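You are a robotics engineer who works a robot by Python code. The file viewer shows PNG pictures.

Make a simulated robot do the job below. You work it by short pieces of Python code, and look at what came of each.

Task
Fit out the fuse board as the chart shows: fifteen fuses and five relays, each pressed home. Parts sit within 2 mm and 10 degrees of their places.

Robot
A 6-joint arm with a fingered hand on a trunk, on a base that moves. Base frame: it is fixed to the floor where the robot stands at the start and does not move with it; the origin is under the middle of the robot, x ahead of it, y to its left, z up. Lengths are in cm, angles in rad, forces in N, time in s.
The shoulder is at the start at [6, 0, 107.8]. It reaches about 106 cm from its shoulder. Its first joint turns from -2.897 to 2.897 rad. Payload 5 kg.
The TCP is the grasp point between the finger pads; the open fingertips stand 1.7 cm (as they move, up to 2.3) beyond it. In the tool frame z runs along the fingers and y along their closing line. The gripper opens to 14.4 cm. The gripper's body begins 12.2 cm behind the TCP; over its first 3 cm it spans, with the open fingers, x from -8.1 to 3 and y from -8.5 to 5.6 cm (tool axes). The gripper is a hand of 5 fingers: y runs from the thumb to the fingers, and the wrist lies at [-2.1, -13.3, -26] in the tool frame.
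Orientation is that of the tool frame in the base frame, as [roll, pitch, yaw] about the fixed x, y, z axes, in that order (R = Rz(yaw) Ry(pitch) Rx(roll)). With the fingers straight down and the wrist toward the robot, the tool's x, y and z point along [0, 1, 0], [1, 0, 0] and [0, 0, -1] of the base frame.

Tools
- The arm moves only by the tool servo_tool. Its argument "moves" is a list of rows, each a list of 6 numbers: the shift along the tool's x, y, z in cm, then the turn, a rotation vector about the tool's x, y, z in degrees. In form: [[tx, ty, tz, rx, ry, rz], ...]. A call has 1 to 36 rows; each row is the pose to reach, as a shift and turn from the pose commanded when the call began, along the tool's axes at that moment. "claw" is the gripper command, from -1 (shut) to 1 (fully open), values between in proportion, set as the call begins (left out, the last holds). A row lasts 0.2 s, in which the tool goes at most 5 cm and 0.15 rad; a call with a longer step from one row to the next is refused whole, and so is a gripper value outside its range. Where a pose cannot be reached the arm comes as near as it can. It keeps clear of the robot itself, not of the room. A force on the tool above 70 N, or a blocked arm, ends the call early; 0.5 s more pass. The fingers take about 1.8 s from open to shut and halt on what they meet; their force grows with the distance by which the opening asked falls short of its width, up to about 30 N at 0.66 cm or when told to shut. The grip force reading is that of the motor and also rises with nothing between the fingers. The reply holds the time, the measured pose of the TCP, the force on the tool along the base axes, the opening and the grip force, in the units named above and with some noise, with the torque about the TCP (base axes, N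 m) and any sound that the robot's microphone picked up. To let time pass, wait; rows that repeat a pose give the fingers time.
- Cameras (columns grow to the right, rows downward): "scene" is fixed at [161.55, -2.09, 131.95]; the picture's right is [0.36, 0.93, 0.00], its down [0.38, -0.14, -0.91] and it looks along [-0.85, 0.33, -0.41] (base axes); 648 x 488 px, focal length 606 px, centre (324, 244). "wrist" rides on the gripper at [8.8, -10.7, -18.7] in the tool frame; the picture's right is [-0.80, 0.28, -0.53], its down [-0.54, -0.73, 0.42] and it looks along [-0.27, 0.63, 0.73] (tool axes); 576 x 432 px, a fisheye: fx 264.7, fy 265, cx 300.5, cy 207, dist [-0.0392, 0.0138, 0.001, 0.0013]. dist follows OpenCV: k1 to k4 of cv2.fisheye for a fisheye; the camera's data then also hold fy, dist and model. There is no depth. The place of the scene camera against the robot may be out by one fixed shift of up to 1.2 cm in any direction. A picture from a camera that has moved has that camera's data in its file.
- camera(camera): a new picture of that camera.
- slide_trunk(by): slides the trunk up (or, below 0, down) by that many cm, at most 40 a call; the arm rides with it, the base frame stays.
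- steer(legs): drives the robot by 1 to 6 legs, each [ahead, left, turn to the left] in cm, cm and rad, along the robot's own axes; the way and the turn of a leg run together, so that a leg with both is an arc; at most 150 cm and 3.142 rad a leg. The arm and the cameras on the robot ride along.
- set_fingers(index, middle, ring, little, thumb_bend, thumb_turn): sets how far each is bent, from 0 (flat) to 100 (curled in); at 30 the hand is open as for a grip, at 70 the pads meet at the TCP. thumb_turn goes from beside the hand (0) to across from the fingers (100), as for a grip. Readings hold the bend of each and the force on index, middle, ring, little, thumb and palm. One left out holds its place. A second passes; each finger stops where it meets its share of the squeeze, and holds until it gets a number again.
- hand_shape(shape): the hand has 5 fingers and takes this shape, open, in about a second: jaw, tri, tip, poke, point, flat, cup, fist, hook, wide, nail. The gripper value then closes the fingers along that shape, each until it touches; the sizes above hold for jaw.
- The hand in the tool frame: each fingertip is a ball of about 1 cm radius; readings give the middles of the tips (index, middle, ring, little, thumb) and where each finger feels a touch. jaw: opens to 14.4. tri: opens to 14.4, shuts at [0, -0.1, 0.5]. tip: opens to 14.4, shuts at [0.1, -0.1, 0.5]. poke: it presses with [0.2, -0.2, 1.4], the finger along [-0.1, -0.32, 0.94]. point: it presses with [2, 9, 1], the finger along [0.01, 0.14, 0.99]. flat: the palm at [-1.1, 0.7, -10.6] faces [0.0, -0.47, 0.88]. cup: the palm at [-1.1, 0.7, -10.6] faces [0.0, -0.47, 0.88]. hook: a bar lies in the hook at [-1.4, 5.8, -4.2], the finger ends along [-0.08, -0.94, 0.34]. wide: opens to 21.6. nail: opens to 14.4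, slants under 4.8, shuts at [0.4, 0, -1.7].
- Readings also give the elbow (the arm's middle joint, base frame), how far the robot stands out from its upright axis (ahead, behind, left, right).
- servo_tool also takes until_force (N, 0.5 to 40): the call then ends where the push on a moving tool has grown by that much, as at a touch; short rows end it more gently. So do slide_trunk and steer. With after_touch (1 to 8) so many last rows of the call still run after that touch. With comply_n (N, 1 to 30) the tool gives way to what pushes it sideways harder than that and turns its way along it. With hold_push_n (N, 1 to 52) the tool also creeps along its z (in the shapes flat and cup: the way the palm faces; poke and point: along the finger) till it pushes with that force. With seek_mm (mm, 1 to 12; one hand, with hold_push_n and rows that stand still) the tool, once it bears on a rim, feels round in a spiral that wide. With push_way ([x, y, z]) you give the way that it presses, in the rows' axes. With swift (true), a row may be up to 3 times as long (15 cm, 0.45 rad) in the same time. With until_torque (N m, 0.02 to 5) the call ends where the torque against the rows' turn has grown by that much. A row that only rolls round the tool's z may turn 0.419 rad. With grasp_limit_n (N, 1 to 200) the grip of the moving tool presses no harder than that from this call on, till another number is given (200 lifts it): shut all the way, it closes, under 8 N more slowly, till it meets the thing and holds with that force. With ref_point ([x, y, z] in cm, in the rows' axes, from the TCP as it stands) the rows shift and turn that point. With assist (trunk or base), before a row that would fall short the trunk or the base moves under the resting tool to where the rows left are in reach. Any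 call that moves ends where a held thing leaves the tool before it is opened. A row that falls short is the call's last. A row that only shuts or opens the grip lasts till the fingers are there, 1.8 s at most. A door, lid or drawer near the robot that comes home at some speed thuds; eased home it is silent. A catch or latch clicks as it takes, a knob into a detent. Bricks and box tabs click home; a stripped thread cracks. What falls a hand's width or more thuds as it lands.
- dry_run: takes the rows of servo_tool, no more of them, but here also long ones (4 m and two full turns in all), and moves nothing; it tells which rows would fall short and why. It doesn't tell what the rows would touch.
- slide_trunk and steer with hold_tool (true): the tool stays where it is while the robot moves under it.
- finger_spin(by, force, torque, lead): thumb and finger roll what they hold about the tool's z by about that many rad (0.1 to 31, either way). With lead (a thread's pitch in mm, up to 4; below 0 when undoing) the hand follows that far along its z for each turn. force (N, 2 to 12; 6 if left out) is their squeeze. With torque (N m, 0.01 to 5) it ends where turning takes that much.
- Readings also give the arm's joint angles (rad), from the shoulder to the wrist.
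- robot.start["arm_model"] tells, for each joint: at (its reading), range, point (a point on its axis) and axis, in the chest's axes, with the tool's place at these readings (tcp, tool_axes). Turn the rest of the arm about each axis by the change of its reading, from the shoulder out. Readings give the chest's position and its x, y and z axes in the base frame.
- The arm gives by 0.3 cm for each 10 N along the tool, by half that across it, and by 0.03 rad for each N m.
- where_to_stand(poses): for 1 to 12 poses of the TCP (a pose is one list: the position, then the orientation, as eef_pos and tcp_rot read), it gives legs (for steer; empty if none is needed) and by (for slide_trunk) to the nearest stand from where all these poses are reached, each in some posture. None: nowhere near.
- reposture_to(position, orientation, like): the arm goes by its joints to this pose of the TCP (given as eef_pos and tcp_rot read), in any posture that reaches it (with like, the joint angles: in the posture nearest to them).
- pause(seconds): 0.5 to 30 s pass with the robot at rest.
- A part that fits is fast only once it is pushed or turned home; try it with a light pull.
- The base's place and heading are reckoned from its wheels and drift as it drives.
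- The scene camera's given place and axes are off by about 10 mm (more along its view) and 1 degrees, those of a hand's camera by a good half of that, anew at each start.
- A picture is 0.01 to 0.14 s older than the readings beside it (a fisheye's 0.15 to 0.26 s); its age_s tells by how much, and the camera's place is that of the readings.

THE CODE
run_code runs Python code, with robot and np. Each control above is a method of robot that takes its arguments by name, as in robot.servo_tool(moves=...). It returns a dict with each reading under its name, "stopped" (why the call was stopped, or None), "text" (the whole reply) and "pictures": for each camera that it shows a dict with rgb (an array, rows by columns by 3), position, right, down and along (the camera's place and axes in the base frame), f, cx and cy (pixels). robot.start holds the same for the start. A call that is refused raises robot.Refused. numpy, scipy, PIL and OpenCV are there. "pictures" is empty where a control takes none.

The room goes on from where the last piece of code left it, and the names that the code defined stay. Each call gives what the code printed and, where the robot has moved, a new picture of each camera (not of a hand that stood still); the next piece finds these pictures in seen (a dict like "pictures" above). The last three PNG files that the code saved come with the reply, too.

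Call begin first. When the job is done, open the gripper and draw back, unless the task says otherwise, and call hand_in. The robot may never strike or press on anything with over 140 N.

Request:
begin()

```text
The code runs in /workdir/runs/start0.
clock: 0.0
eef_pos: [41.86, -3.72, 107.86]
tcp_rot: [3.141, -0.001, 1.571]
ft_force: [-0.2, 0.6, -0.2]
wrist_torque: [0.01, 0.05, 0.0]
finger_gap: 14.37
finger_force: 0.1
shape: jaw
bend: [30.0, 30.0, 30.0, 30.0, 30.0, 97.0]
finger forces: [0.1, 0.0, 0.0, 0.0, 0.0, 0.0]
fingertips: [[0.89, 8.08, 0.55], [-1.64, 8.2, 0.59], [-3.9, 8.23, -0.03], [-6.06, 8.0, -2.61], [0.01, -8.31, 0.36]]
joint angles: [0.26, -0.628, 0.0, 2.412, 0.005, 0.864, -0.609]
elbow: [-11.27, 4.4, 138.7]
trunk travel left (down, up): [-48.7, 10.3]
robot x, y, heading: [0.07, 0.06, 0.005]
stands out: [52.6, 31.9, 31.9, 31.9]
chest position: [-0.03, 0.03, 107.72]
chest axes: [[1.0, 0.0, 0.0001], [0.0, 1.0, -0.0004], [-0.0001, 0.0004, 1.0]]
at 0 s; pictures: scene, wrist
```

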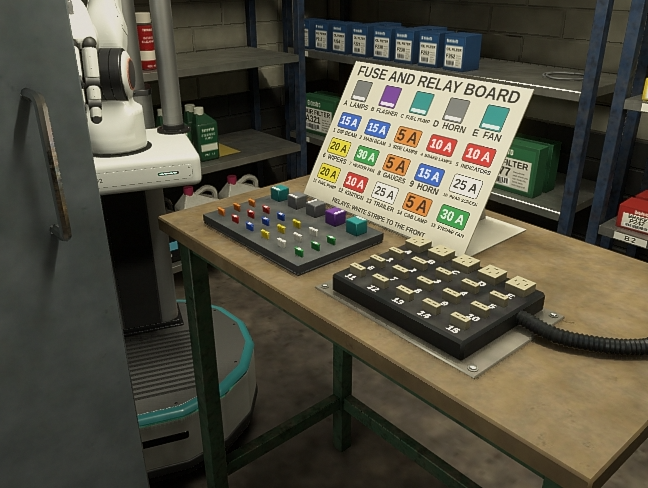

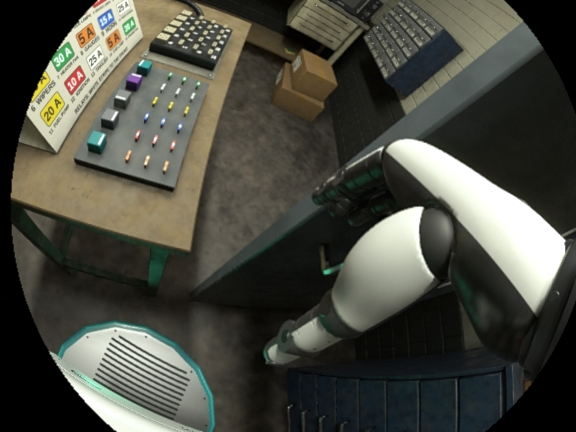

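```python
import numpy as np, cv2
from PIL import Image
np.set_printoptions(precision=3, suppress=True, linewidth=160)
s=robot.start
for k,v in s.items():
    if k not in('pictures','text'): print(k, v)
for k,p in s['pictures'].items():
    print(k,{a:b for a,b in p.items() if a!='rgb'})
def crop(p,box,sc,name):
    im=Image.fromarray(p['rgb'] if isinstance(p,dict) else p).crop(box)
    im=im.resize((int(im.width*sc),int(im.height*sc)),Image.LANCZOS); im.save(name)
crop(s['pictures']['scene'],(295,50,545,270),5,'a.png')
crop(s['pictures']['scene'],(190,170,570,390),3.5,'b.png')
crop(s['pictures']['wrist'],(0,0,288,216),4,'c.png')
```

```text
stopped None
clock 0.0
eef_pos [41.86, -3.72, 107.86]
tcp_rot [3.141, -0.001, 1.571]
ft_force [-0.2, 0.6, -0.2]
wrist_torque [0.01, 0.05, 0.0]
finger_gap 14.37
finger_force 0.1
shape jaw
bend [30.0, 30.0, 30.0, 30.0, 30.0, 97.0]
finger forces [0.1, 0.0, 0.0, 0.0, 0.0, 0.0]
fingertips [[0.89, 8.08, 0.55], [-1.64, 8.2, 0.59], [-3.9, 8.23, -0.03], [-6.06, 8.0, -2.61], [0.01, -8.31, 0.36]]
joint angles [0.26, -0.628, 0.0, 2.412, 0.005, 0.864, -0.609]
elbow [-11.27, 4.4, 138.7]
trunk travel left (down, up) [-48.7, 10.3]
robot x, y, heading [0.07, 0.06, 0.005]
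stands out [52.6, 31.9, 31.9, 31.9]
chest position [-0.03, 0.03, 107.72]
chest axes [[1.0, 0.0, 0.0001], [0.0, 1.0, -0.0004], [-0.0001, 0.0004, 1.0]]
arm_model {'at': [0.26093, -0.62762, 0.0, 2.41135, 0.00489, 0.86411, -0.60877], 'range': [[-2.86234, 2.86234], [-1.46608, 2.05949], [0.0, 0.0], [0.03491, 2.56563], [-2.86234, 2.86234], [-2.86234, 2.86234], [-3.00197, 3.00197]], 'point': [[6.01, -0.03, -17.14], [6.01, -0.04, 0.02], [-0.01, 1.56, 8.61], [-11.0, 4.49, 30.96], [2.2, 0.96, 32.01], [28.54, -6.07, 26.11], [32.76, -6.07, 20.52]], 'axis': [[-0.0001, 0.0004, -1.0], [0.2579, 0.9662, 0.0004], [0.0, 0.0, 0.0], [0.2579, 0.9662, 0.0004], [0.9444, -0.252, -0.2114], [0.6965, 0.7103, -0.1013], [0.6017, 0.0002, -0.7987]], 'slides': [False, False, False, False, False, False, False], 'tcp': [41.87, -3.93, 0.09], 'tool_axes': [[0.0001, 1.0, 0.0003], [1.0, -0.0001, -0.0001], [-0.0001, 0.0003, -1.0]]}
scene {'position': array([161.55,  -2.09, 131.95]), 'right': array([0.357, 0.934, 0.   ]), 'down': array([ 0.379, -0.145, -0.914]), 'along': array([-0.854,  0.327, -0.406]), 'f': 606.1, 'cx': 324.0, 'cy': 244.0, 'age_s': 0.064}
wrist {'position': array([ 31.04,   5.1 , 126.49]), 'right': array([ 0.282, -0.796,  0.535]), 'down': array([-0.726, -0.542, -0.424]), 'along': array([ 0.627, -0.268, -0.731]), 'f': 264.7, 'cx': 300.5, 'cy': 207.0, 'fy': 265.0, 'dist': array([-0.039,  0.014,  0.001,  0.001]), 'model': 'fisheye', 'age_s': 0.188}
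at 0 s; pictures: a.png, b.png, c.png
```

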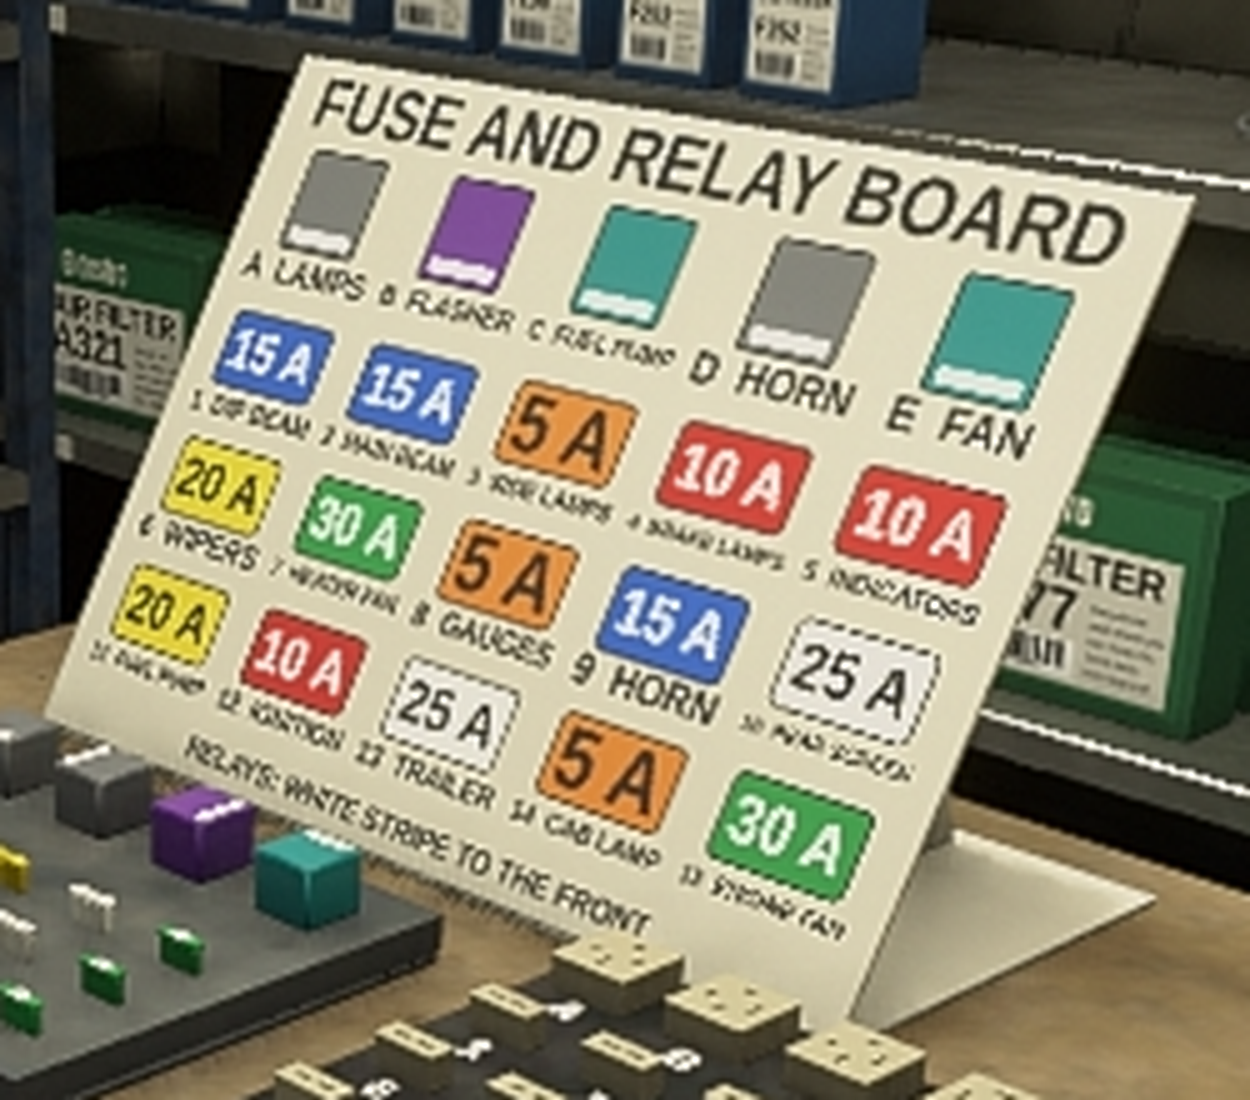

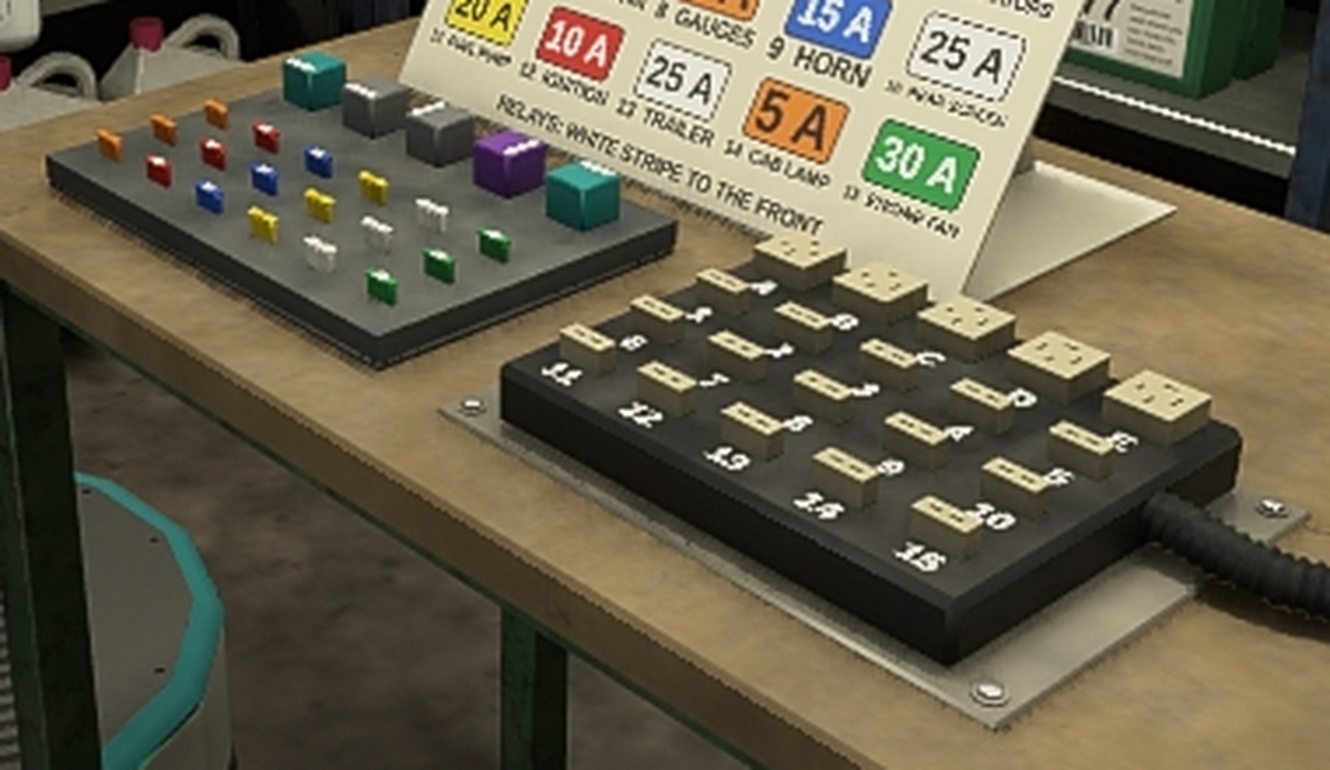

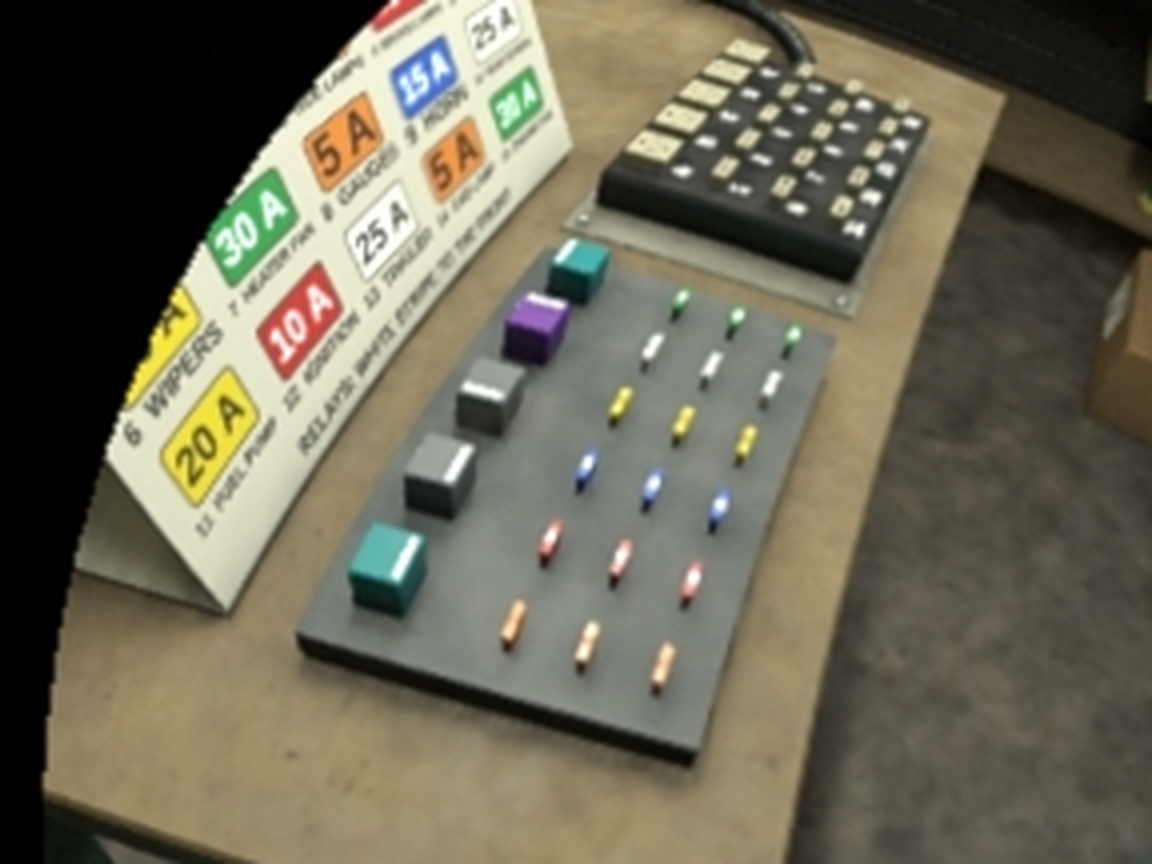

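```python
from scipy.spatial.transform import Rotation as Rot
def camR(p): 
    R=np.stack([p['right'],p['down'],p['along']],1).astype(float)
    U,_,Vt=np.linalg.svd(R); return U@Vt
def ray(p,uv):
    uv=np.asarray(uv,float)
    if p.get('model')=='fisheye':
        K=np.array([[p['f'],0,p['cx']],[0,p['fy'],p['cy']],[0,0,1]])
        x=(uv[0]-p['cx'])/p['f']; y=(uv[1]-p['cy'])/p['fy']; td=np.hypot(x,y); t=td
        k=[-0.0392, 0.0138, 0.001, 0.0013]
        for i in range(20): t=td/(1+k[0]*t**2+k[1]*t**4+k[2]*t**6+k[3]*t**8)
        d=np.array([np.sin(t)*x/max(td,1e-9),np.sin(t)*y/max(td,1e-9),np.cos(t)])
    else:
        d=np.array([(uv[0]-p['cx'])/p['f'],(uv[1]-p['cy'])/p['f'],1]); d/=np.linalg.norm(d)
    return np.array(p['position'],float), camR(p)@d
def proj(p,X):
    X=np.atleast_2d(np.asarray(X,float)); c=(X-p['position'])@camR(p)
    if p.get('model')=='fisheye':
        r=np.hypot(c[:,0],c[:,1]); t=np.arctan2(r,c[:,2]); k=[-0.0392, 0.0138, 0.001, 0.0013]
        td=t*(1+k[0]*t**2+k[1]*t**4+k[2]*t**6+k[3]*t**8)
        return np.stack([p['cx']+p['f']*td*c[:,0]/np.maximum(r,1e-9),p['cy']+p['fy']*td*c[:,1]/np.maximum(r,1e-9)],1)
    return np.stack([p['cx']+p['f']*c[:,0]/c[:,2],p['cy']+p['f']*c[:,1]/c[:,2]],1)
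def tri(obs):
    A=np.zeros((3,3));b=np.zeros(3);rs=[]
    for p,uv in obs:
        o,d=ray(p,uv); M=np.eye(3)-np.outer(d,d); A+=M;b+=M@o; rs.append((o,M))
    X=np.linalg.solve(A,b); return X,[round(float(np.linalg.norm(M@(X-o))),2) for o,M in rs]
def onz(p,uv,z):
    o,d=ray(p,uv); return o+d*(z-o[2])/d[2]
S0=s['pictures']['scene'];W0=s['pictures']['wrist']
sb=lambda x,y:(190+x/3.5,170+y/3.5)
wc=lambda x,y:(x/4,y/4)
for n,a,b in [('tray FL',(47,156),(697,748)),('tray FR',(378,340),(836,338)),('teal1',(314,62),(388,555)),('teal5',(583,178),(580,256)),('or front',(110,135),(664,662)),('green front',(381,273),(793,336)),
  ('A',(800,248),(655,147)),('E',(1158,390),(748,50)),('11',(587,336),(842,205)),('15',(947,511),(903,103)),('screw',(471,405),(840,300)),('chartBL',(400,80),(228,610))]:
    print(n,*tri([(S0,sb(*a)),(W0,wc(*b))]))
print('table corner',tri([(S0,(159,216)),(W0,(191,250))]))
print('chart TL', ray(S0,(356,61)))
print('handle', tri([(S0,(27,94)),(W0,(326,272))]))
print('floor corner',onz(W0,(191,296),0))
for uv in [(80,0),(138,488),(110,250)]: print(ray(S0,uv))
crop(W0,(144,0,576,432),2.5,'c.png')
crop(S0,(0,0,324,488),2.2,'a.png')
```

```text
tray FL [51.699 13.794 89.614] [1.37, 1.37]
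tray FR [78.978 23.956 88.846] [1.24, 1.24]
teal1 [49.556 29.753 91.775] [1.71, 1.71]
teal5 [70.708 37.769 91.355] [1.42, 1.42]
or front [53.419 16.979 90.873] [1.44, 1.44]
green front [75.383 25.23  90.335] [1.4, 1.4]
A [83.017 43.361 91.554] [1.45, 1.45]
E [100.751  49.97   91.629] [1.29, 1.29]
11 [87.514 30.617 91.624] [1.23, 1.23]
15 [105.387  37.181  91.552] [1.12, 1.12]
screw [84.086 26.607 87.523] [1.18, 1.18]
chartBL [44.575 36.617 88.021] [1.88, 1.88]
table corner (array([44.855,  6.134, 88.191]), [1.31, 1.31])
chart TL (array([161.55,  -2.09, 131.95]), array([-0.908,  0.401, -0.124]))
handle (array([ 41.62 ,  -9.011, 110.818]), [3.79, 3.79])
floor corner [55.842 -6.345  0.   ]
(array([161.55,  -2.09, 131.95]), array([-0.999,  0.008, -0.033]))
(array([161.55,  -2.09, 131.95]), array([-0.724, -0.016, -0.69 ]))
(array([161.55,  -2.09, 131.95]), array([-0.92 , -0.004, -0.391]))
at 0 s; pictures: c.png, a.png
```

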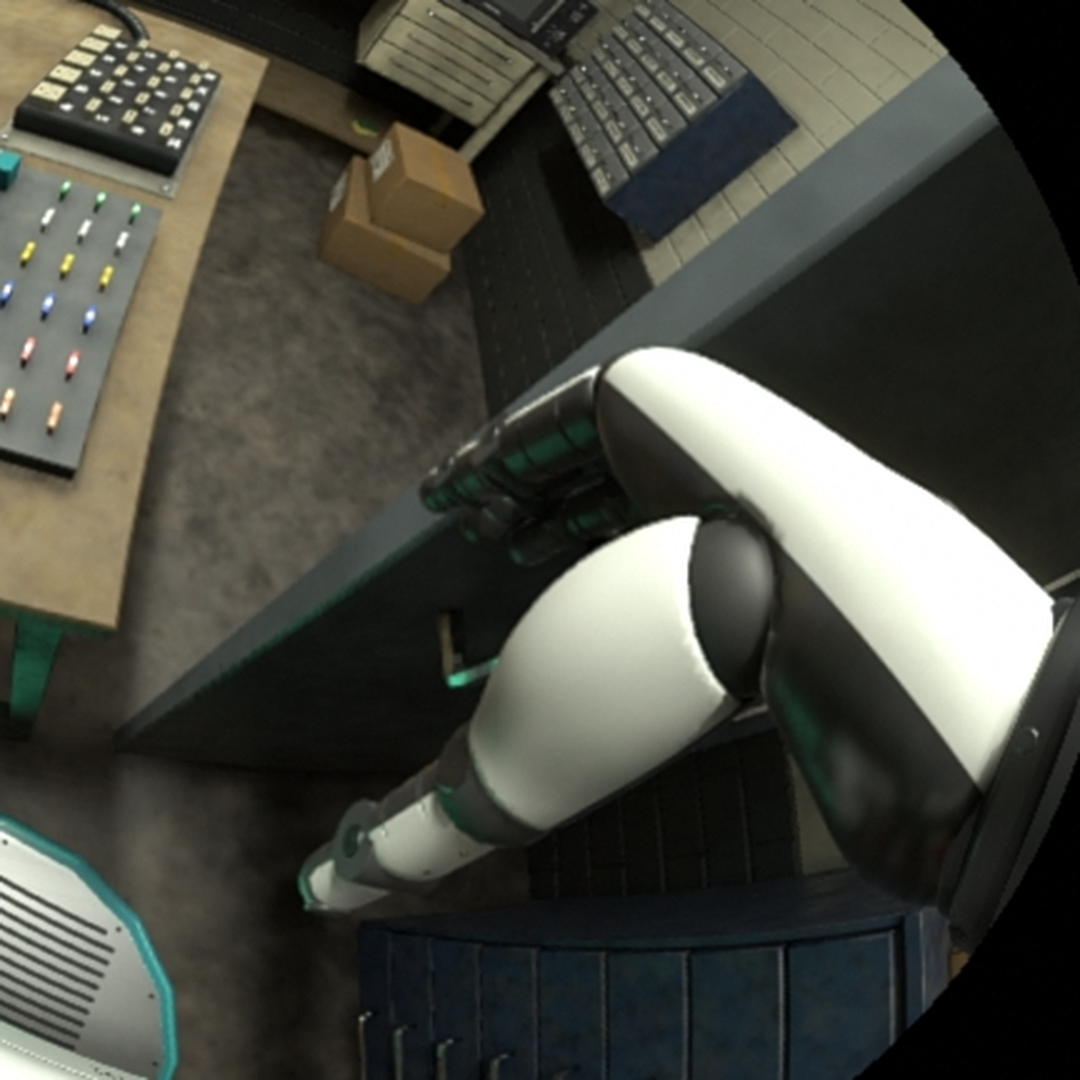

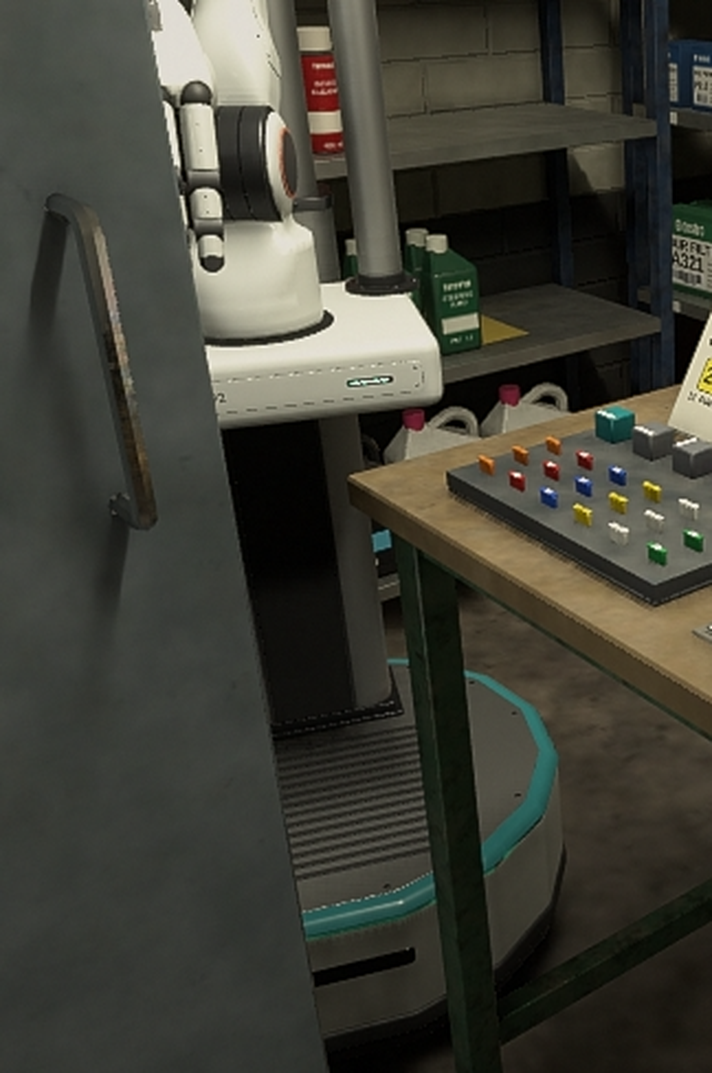

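```python
def ortho(p,z,x0,x1,y0,y1,sc):
    # picture: x to the right, y up
    xs=np.arange(x0,x1,1/sc); ys=np.arange(y1,y0,-1/sc); X,Y=np.meshgrid(xs,ys)
    P=np.stack([X.ravel(),Y.ravel(),np.full(X.size,z)],1); uv=proj(p,P).astype(np.float32)
    if p.get('model')!='fisheye': uv[((P-p['position'])@p['along'])<0]=-1
    return cv2.remap(p['rgb'],uv[:,0].reshape(X.shape),uv[:,1].reshape(X.shape),cv2.INTER_CUBIC)
def grid(im,x0,x1,y0,y1,sc,st):
    im=im.copy()
    for x in np.arange(np.ceil(x0/st)*st,x1,st):
        c=int(round((x-x0)*sc)); im[::4,c]=(255,255,0); cv2.putText(im,'%g'%x,(c+2,12),0,0.4,(255,255,0))
    for y in np.arange(np.ceil(y0/st)*st,y1,st):
        r=min(int(round((y1-y)*sc)),im.shape[0]-1); im[r,::4]=(255,255,0); cv2.putText(im,'%g'%y,(2,r-2),0,0.4,(255,255,0))
    return im
def gam(im,g=0.6): return (255*(im/255.)**g).astype(np.uint8)
a=(-100,300,-200,150,3)
Image.fromarray(grid(gam(ortho(W0,0,*a)),*a,50)).save('a.png')
Image.fromarray(grid(gam(ortho(S0,0,*a)),*a,50)).save('b.png')
for yaw in [1.571+0.356,1.571+0.356+1.571]:
    r=robot.where_to_stand(poses=[[53.4,17,92,3.1416,0,yaw],[49.5,29.7,92,3.1416,0,yaw],[100.7,50,93,3.1416,0,yaw],[105.4,37.2,93,3.1416,0,yaw]])
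    print(r)
```

```text
{'stopped': None, 'text': 'legs: [[97.5, -7.5, 0.0], [0.0, 0.0, 0.524]]\nby: 10.0', 'legs': [[97.5, -7.5, 0.0], [0.0, 0.0, 0.524]], 'by': 10.0, 'pictures': {}}
{'stopped': None, 'text': 'legs: [[97.5, -7.5, 0.0]]\nby: 10.0', 'legs': [[97.5, -7.5, 0.0]], 'by': 10.0, 'pictures': {}}
at 0 s; pictures: scene, wrist, a.png, b.png
```

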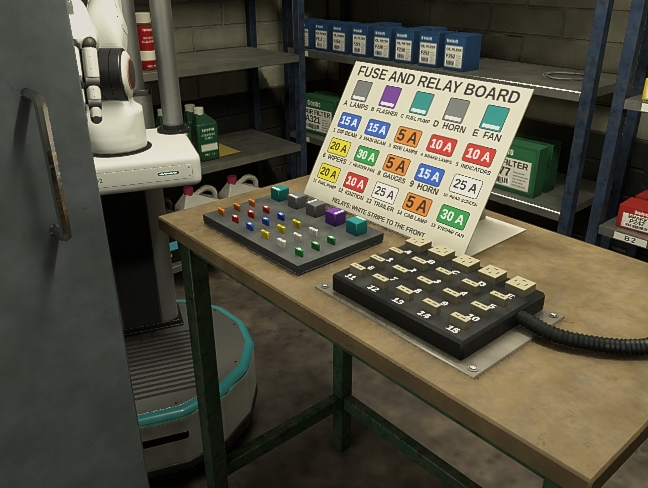

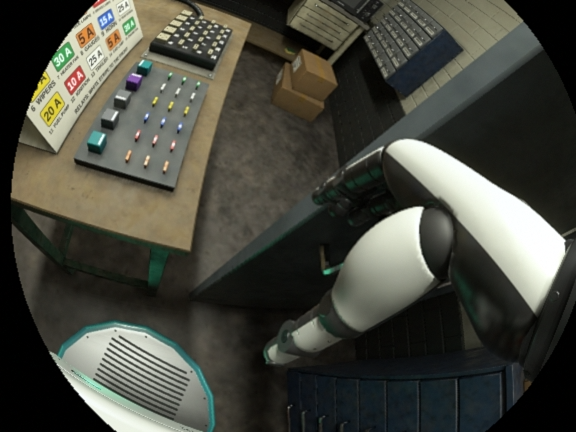

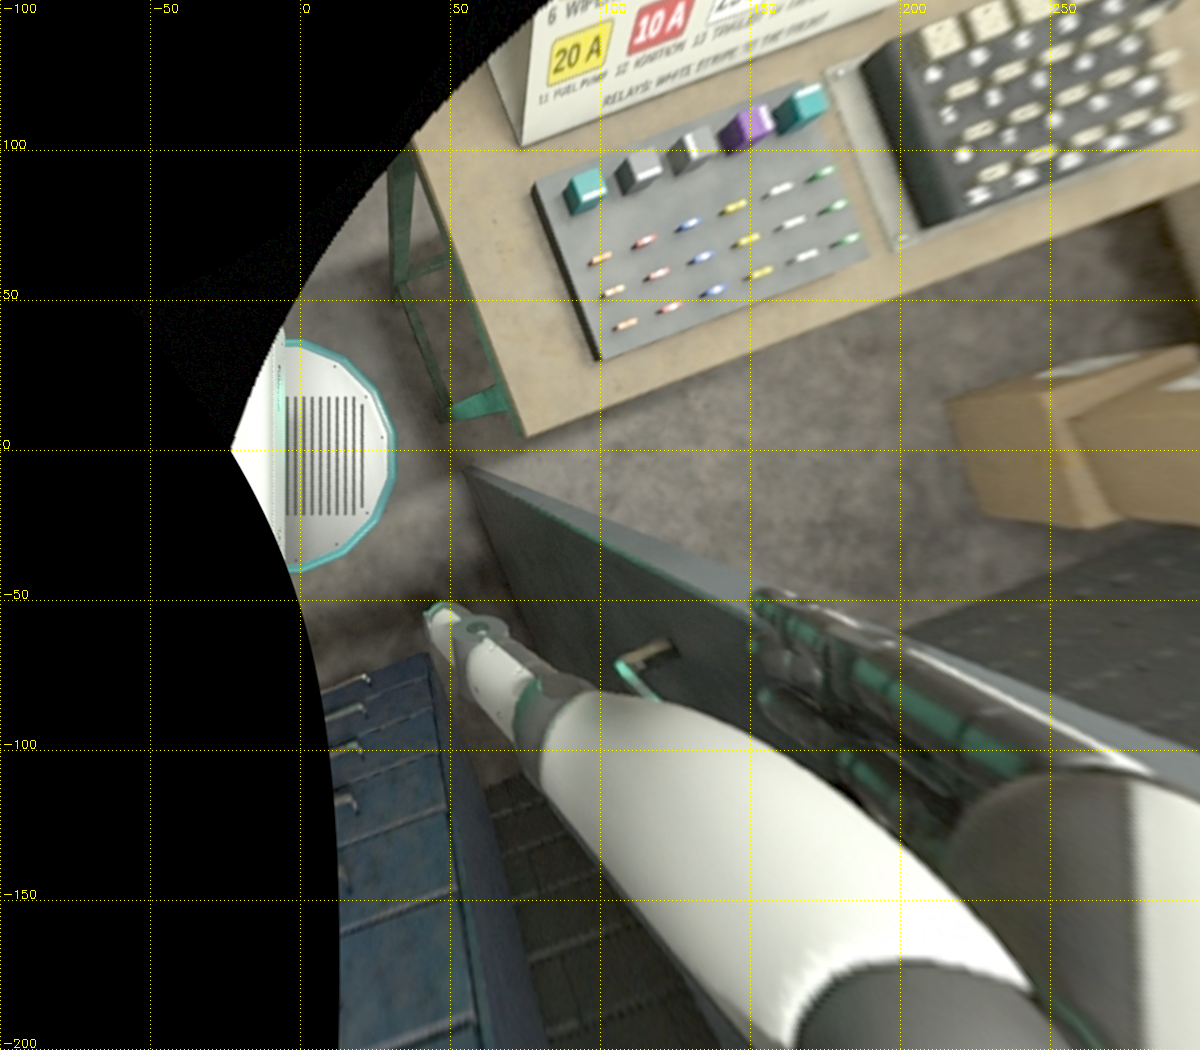

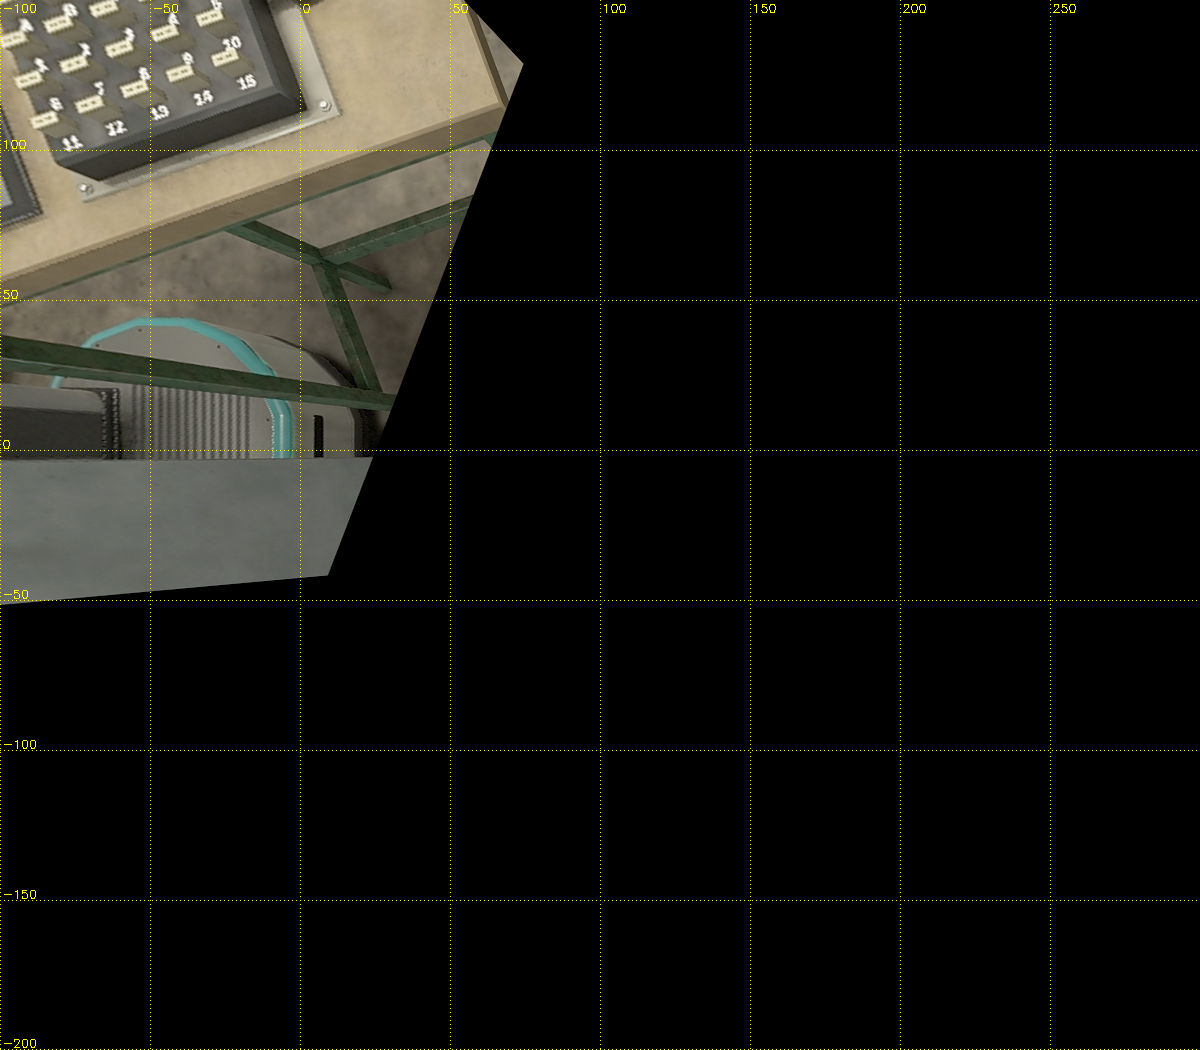

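```python
import time, pickle
LAST=dict(robot.start)
def upd(r):
    global LAST
    if 'eef_pos' in r: LAST=r
    return r
def pose(r=None):
    r=r or LAST
    return np.array(r['eef_pos'],float), Rot.from_euler('xyz',r['tcp_rot']).as_matrix()
def Rz(d): return Rot.from_euler('z',d,degrees=True).as_matrix()
def Rax(ax,d): ax=np.array(ax,float); return Rot.from_rotvec(ax/np.linalg.norm(ax)*np.radians(d)).as_matrix()
RD=np.array([[0,1,0],[1,0,0],[0,0,-1.]]).T
def rows_to(p0,R0,way,step=4.0,ang=0.12):
    rows=[];pa,Ra=p0,R0
    for p1,R1 in way:
        p1=np.asarray(p1,float); rv=Rot.from_matrix(Ra.T@R1).as_rotvec()
        n=max(1,int(np.ceil(np.linalg.norm(p1-pa)/step)),int(np.ceil(np.linalg.norm(rv)/ang)))
        for i in range(1,n+1):
            p=pa+(p1-pa)*i/n; R=Ra@Rot.from_rotvec(rv*i/n).as_matrix()
            rows.append([float(v) for v in list(R0.T@(p-p0))+list(np.degrees(Rot.from_matrix(R0.T@R).as_rotvec()))])
        pa,Ra=p1,R1
    return rows
def brief(r):
    print('t',r.get('clock'),'pos',r['eef_pos'],'rot',r['tcp_rot'],'F',r['ft_force'],'gap',r['finger_gap'],'gf',r['finger_force'],'stop',r['stopped'])
def go(p=None,R=None,way=None,step=4.0,ang=0.12,dry=False,quiet=False,**kw):
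    p0,R0=pose()
    if way is None: way=[(p0 if p is None else p, R0 if R is None else R)]
    rows=rows_to(p0,R0,way,step,ang)
    if dry: return robot.dry_run(moves=rows)['text']
    r=upd(robot.servo_tool(moves=rows,**kw))
    if not quiet: brief(r)
    return r
print(go([36,2,128],dry=True))
r=go([36,2,128]); print(r['text'])
LOOK=[r['pictures']['wrist']]
way=[(Rz(a)@np.array([30,2,0])+[6,0,130],Rz(a)@RD) for a in (20,40,60,80)]
print(go(way=way,dry=True))
```

```text
would fall short: row 1, 2, 3, 4, 5, 6 (row 1: the arm would meet the robot's body; short by 3.3 cm and 0.0 rad; the last pose is in reach with the trunk moved by -15.0 cm; with assist the robot looks for a place from which the rows are in reach)
fingertips at the last pose, as now bent (base frame): [[44.1, 2.8, 127.5], [44.2, 0.3, 127.4], [44.3, -2.0, 128.0], [44.0, -4.2, 130.6], [27.7, 1.9, 127.7]]
t 0.6 pos [41.81, -3.89, 108.06] rot [3.139, 0.001, 1.571] F [0.4, 0.3, -0.7] gap 14.37 gf 0.0 stop None
clock: 0.6
eef_pos: [41.81, -3.89, 108.06]
tcp_rot: [3.139, 0.001, 1.571]
ft_force: [0.4, 0.3, -0.7]
wrist_torque: [-0.02, -0.03, -0.02]
finger_gap: 14.37
finger_force: 0.0
shape: jaw
bend: [30.0, 30.0, 30.0, 30.0, 30.0, 97.0]
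finger forces: [0.1, 0.0, 0.0, 0.0, 0.0, 0.0]
fingertips: [[0.89, 8.08, 0.55], [-1.64, 8.2, 0.59], [-3.9, 8.23, -0.03], [-6.06, 8.0, -2.61], [0.01, -8.31, 0.36]]
joint angles: [0.258, -0.634, 0.0, 2.409, -0.002, 0.873, -0.606]
elbow: [-11.16, 4.67, 138.75]
out of reach, approached as far as the arm can: row 1 (row 1: the arm would meet the robot's body; short by 3.3 cm and 0.0 rad)
joints allow a turn about the tool's z of: [0.0, -1.745]
trunk travel left (down, up): [-48.7, 10.3]
robot x, y, heading: [0.07, 0.06, 0.005]
stands out: [52.5, 31.9, 31.9, 31.9]
chest position: [-0.04, 0.03, 107.71]
chest axes: [[1.0, 0.0, 0.0002], [0.0, 1.0, -0.0004], [-0.0002, 0.0004, 1.0]]
Traceback (most recent call last):
  File "code4", line 36, in <module>
    LOOK=[r['pictures']['wrist']]
          ~~~~~~~~~~~~~^^^^^^^^^
KeyError: 'wrist'
at 1 s; pictures: scene, wrist
```

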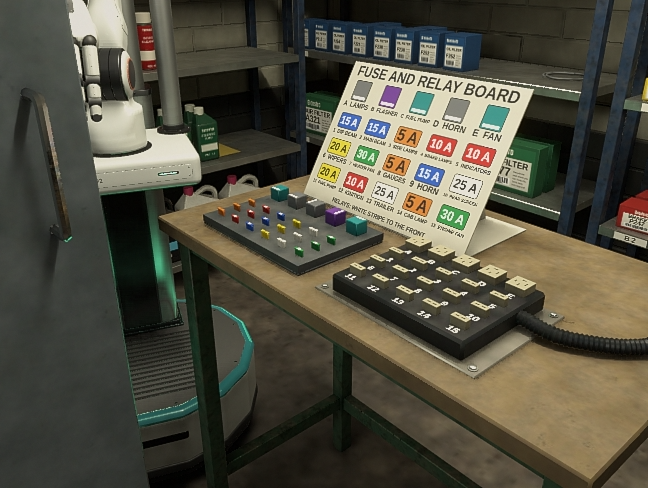

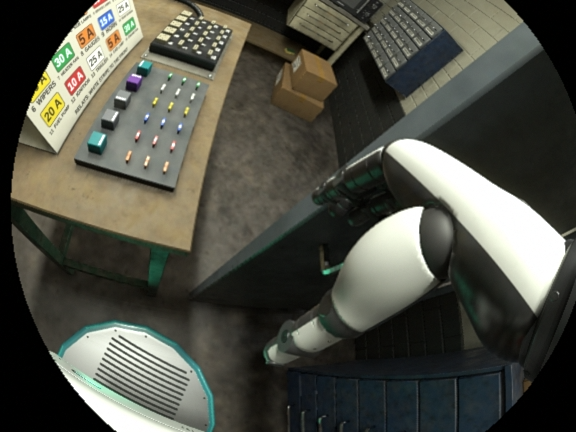

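```python
for t in ([42,5,112],[42,10,125],[44,12,130],[40,20,135]):
    print(t,go(t,dry=True).split('\n')[0])
way=[(Rz(a)@np.array([38,-4,0])+[6,0,z],Rz(a)@RD) for a,z in ((10,112),(20,120),(30,126),(40,130),(60,130),(80,130))]
print(go(way=way,dry=True))
```

```text
[42, 5, 112] would fall short: row 1, 2, 3 (row 1: the arm would meet the robot's body; short by 3.2 cm and 0.0 rad; the last pose is in reach with the trunk moved by 5.0 cm; with assist the robot looks for a place from which the rows are in reach)
[42, 10, 125] would fall short: row 1, 2, 3, 4, 5, 6 (row 1: the arm would meet the robot's body; short by 3.7 cm and 0.0 rad; another posture of the arm reaches the last pose; with assist the robot looks for a place from which the rows are in reach)
[44, 12, 130] would fall short: row 1, 2, 3, 4, 5, 6, 7 (row 1: the arm would meet the robot's body; short by 3.8 cm and 0.0 rad; another posture of the arm reaches the last pose; with assist the robot looks for a place from which the rows are in reach)
[40, 20, 135] would fall short: row 1, 2, 3, 4, 5, 6, 7, 8, 9, 10 (row 1: the arm would meet the robot's body; short by 3.6 cm and 0.0 rad; another posture of the arm reaches the last pose; with assist the robot looks for a place from which the rows are in reach)
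every row is in reach
fingertips at the last pose, as now bent (base frame): [[17.1, 44.9, 129.7], [19.5, 44.5, 129.6], [21.8, 44.2, 130.2], [23.9, 43.6, 132.8], [15.1, 28.6, 129.9]]
at 1 s; pictures: scene, wrist
```

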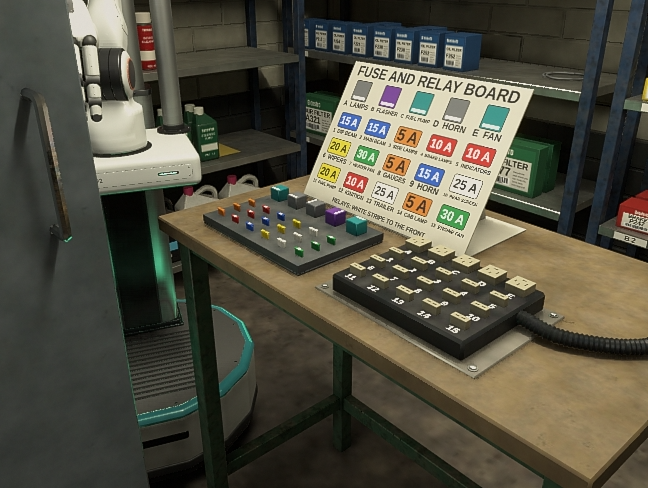

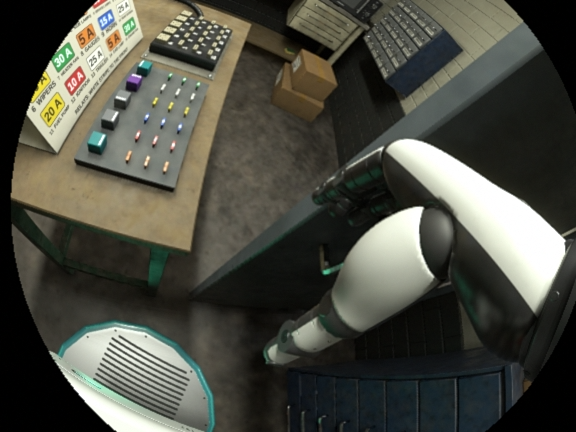

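```python
def go(p=None,R=None,way=None,step=4.0,ang=0.12,dry=False,quiet=False,check=True,**kw):
    p0,R0=pose()
    if way is None: way=[(p0 if p is None else p, R0 if R is None else R)]
    rows=rows_to(p0,R0,way,step,ang)
    if dry: return robot.dry_run(moves=rows)['text'].split('\n')[0]
    if check:
        t=robot.dry_run(moves=rows)['text']
        if not t.startswith('every row'): raise Exception(t)
    r=upd(robot.servo_tool(moves=rows,**kw))
    if not quiet: brief(r)
    return r
def cam(n='wrist',wait=0):
    if wait: upd(robot.pause(seconds=wait))
    r=robot.camera(camera=n); upd(r); p=dict(r['pictures'][n]); p['pose']=pose(); return p
r=upd(robot.servo_tool(moves=[[0]*6]*3,claw=-0.7)); brief(r)
W=lambda a,z,rr=38:(Rz(a)@np.array([rr,-4,0])+[6,0,z],Rz(a)@RD)
LOOK=[]
go(way=[W(10,112),W(20,120),W(30,126)]); LOOK.append(cam(wait=0.5))
go(way=[W(40,130),W(60,130)]); LOOK.append(cam(wait=0.5))
go(way=[W(80,130)]); LOOK.append(cam(wait=0.5))
print(LAST['text'])
for i,p in enumerate(LOOK): Image.fromarray(gam(p['rgb'],0.7)).resize((1152,864),Image.LANCZOS).save('l%d.png'%i)
```

```text
t 3.5 pos [41.82, -3.88, 108.04] rot [3.141, 0.001, 1.571] F [0.2, -0.5, -0.3] gap 2.14 gf 0.1 stop None
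t 5.6 pos [40.81, 15.54, 126.23] rot [-3.14, 0.003, 2.097] F [0.2, 0.3, -0.2] gap 2.14 gf 0.2 stop None
t 8.4 pos [28.63, 30.95, 129.87] rot [3.14, 0.002, 2.617] F [0.2, 0.4, 0.0] gap 2.14 gf 0.1 stop None
t 10.2 pos [16.61, 36.98, 130.17] rot [-3.137, 0.003, 2.962] F [0.4, 0.1, 0.8] gap 2.14 gf 0.0 stop None
clock: 10.7
eef_pos: [16.62, 36.96, 130.17]
tcp_rot: [-3.138, -0.002, 2.961]
ft_force: [-0.1, 0.1, -0.2]
mean force: [-0.41, -0.04, 0.29]
wrist_torque: [0.0, 0.0, 0.0]
finger_gap: 2.14
finger_force: 0.1
shape: jaw
bend: [64.0, 64.0, 64.0, 64.0, 64.0, 100.0]
finger forces: [0.0, 0.0, 0.1, 0.0, 0.0, 0.0]
fingertips: [[0.89, 2.12, 0.48], [-1.68, 2.13, 0.63], [-3.87, 2.13, -0.04], [-6.13, 2.54, -1.68], [-0.01, -2.25, 0.38]]
joint angles: [-1.155, -0.478, 0.0, 1.768, -0.267, 1.452, -0.656]
elbow: [0.9, -11.45, 140.93]
trunk travel left (down, up): [-48.7, 10.3]
robot x, y, heading: [0.07, 0.06, 0.005]
stands out: [31.9, 31.9, 44.4, 31.9]
chest position: [-0.02, 0.13, 107.71]
chest axes: [[1.0, 0.0001, 0.0003], [-0.0001, 1.0, -0.0009], [-0.0003, 0.0009, 1.0]]
at 11 s; pictures: scene, wrist, l0.png, l1.png, l2.png
```

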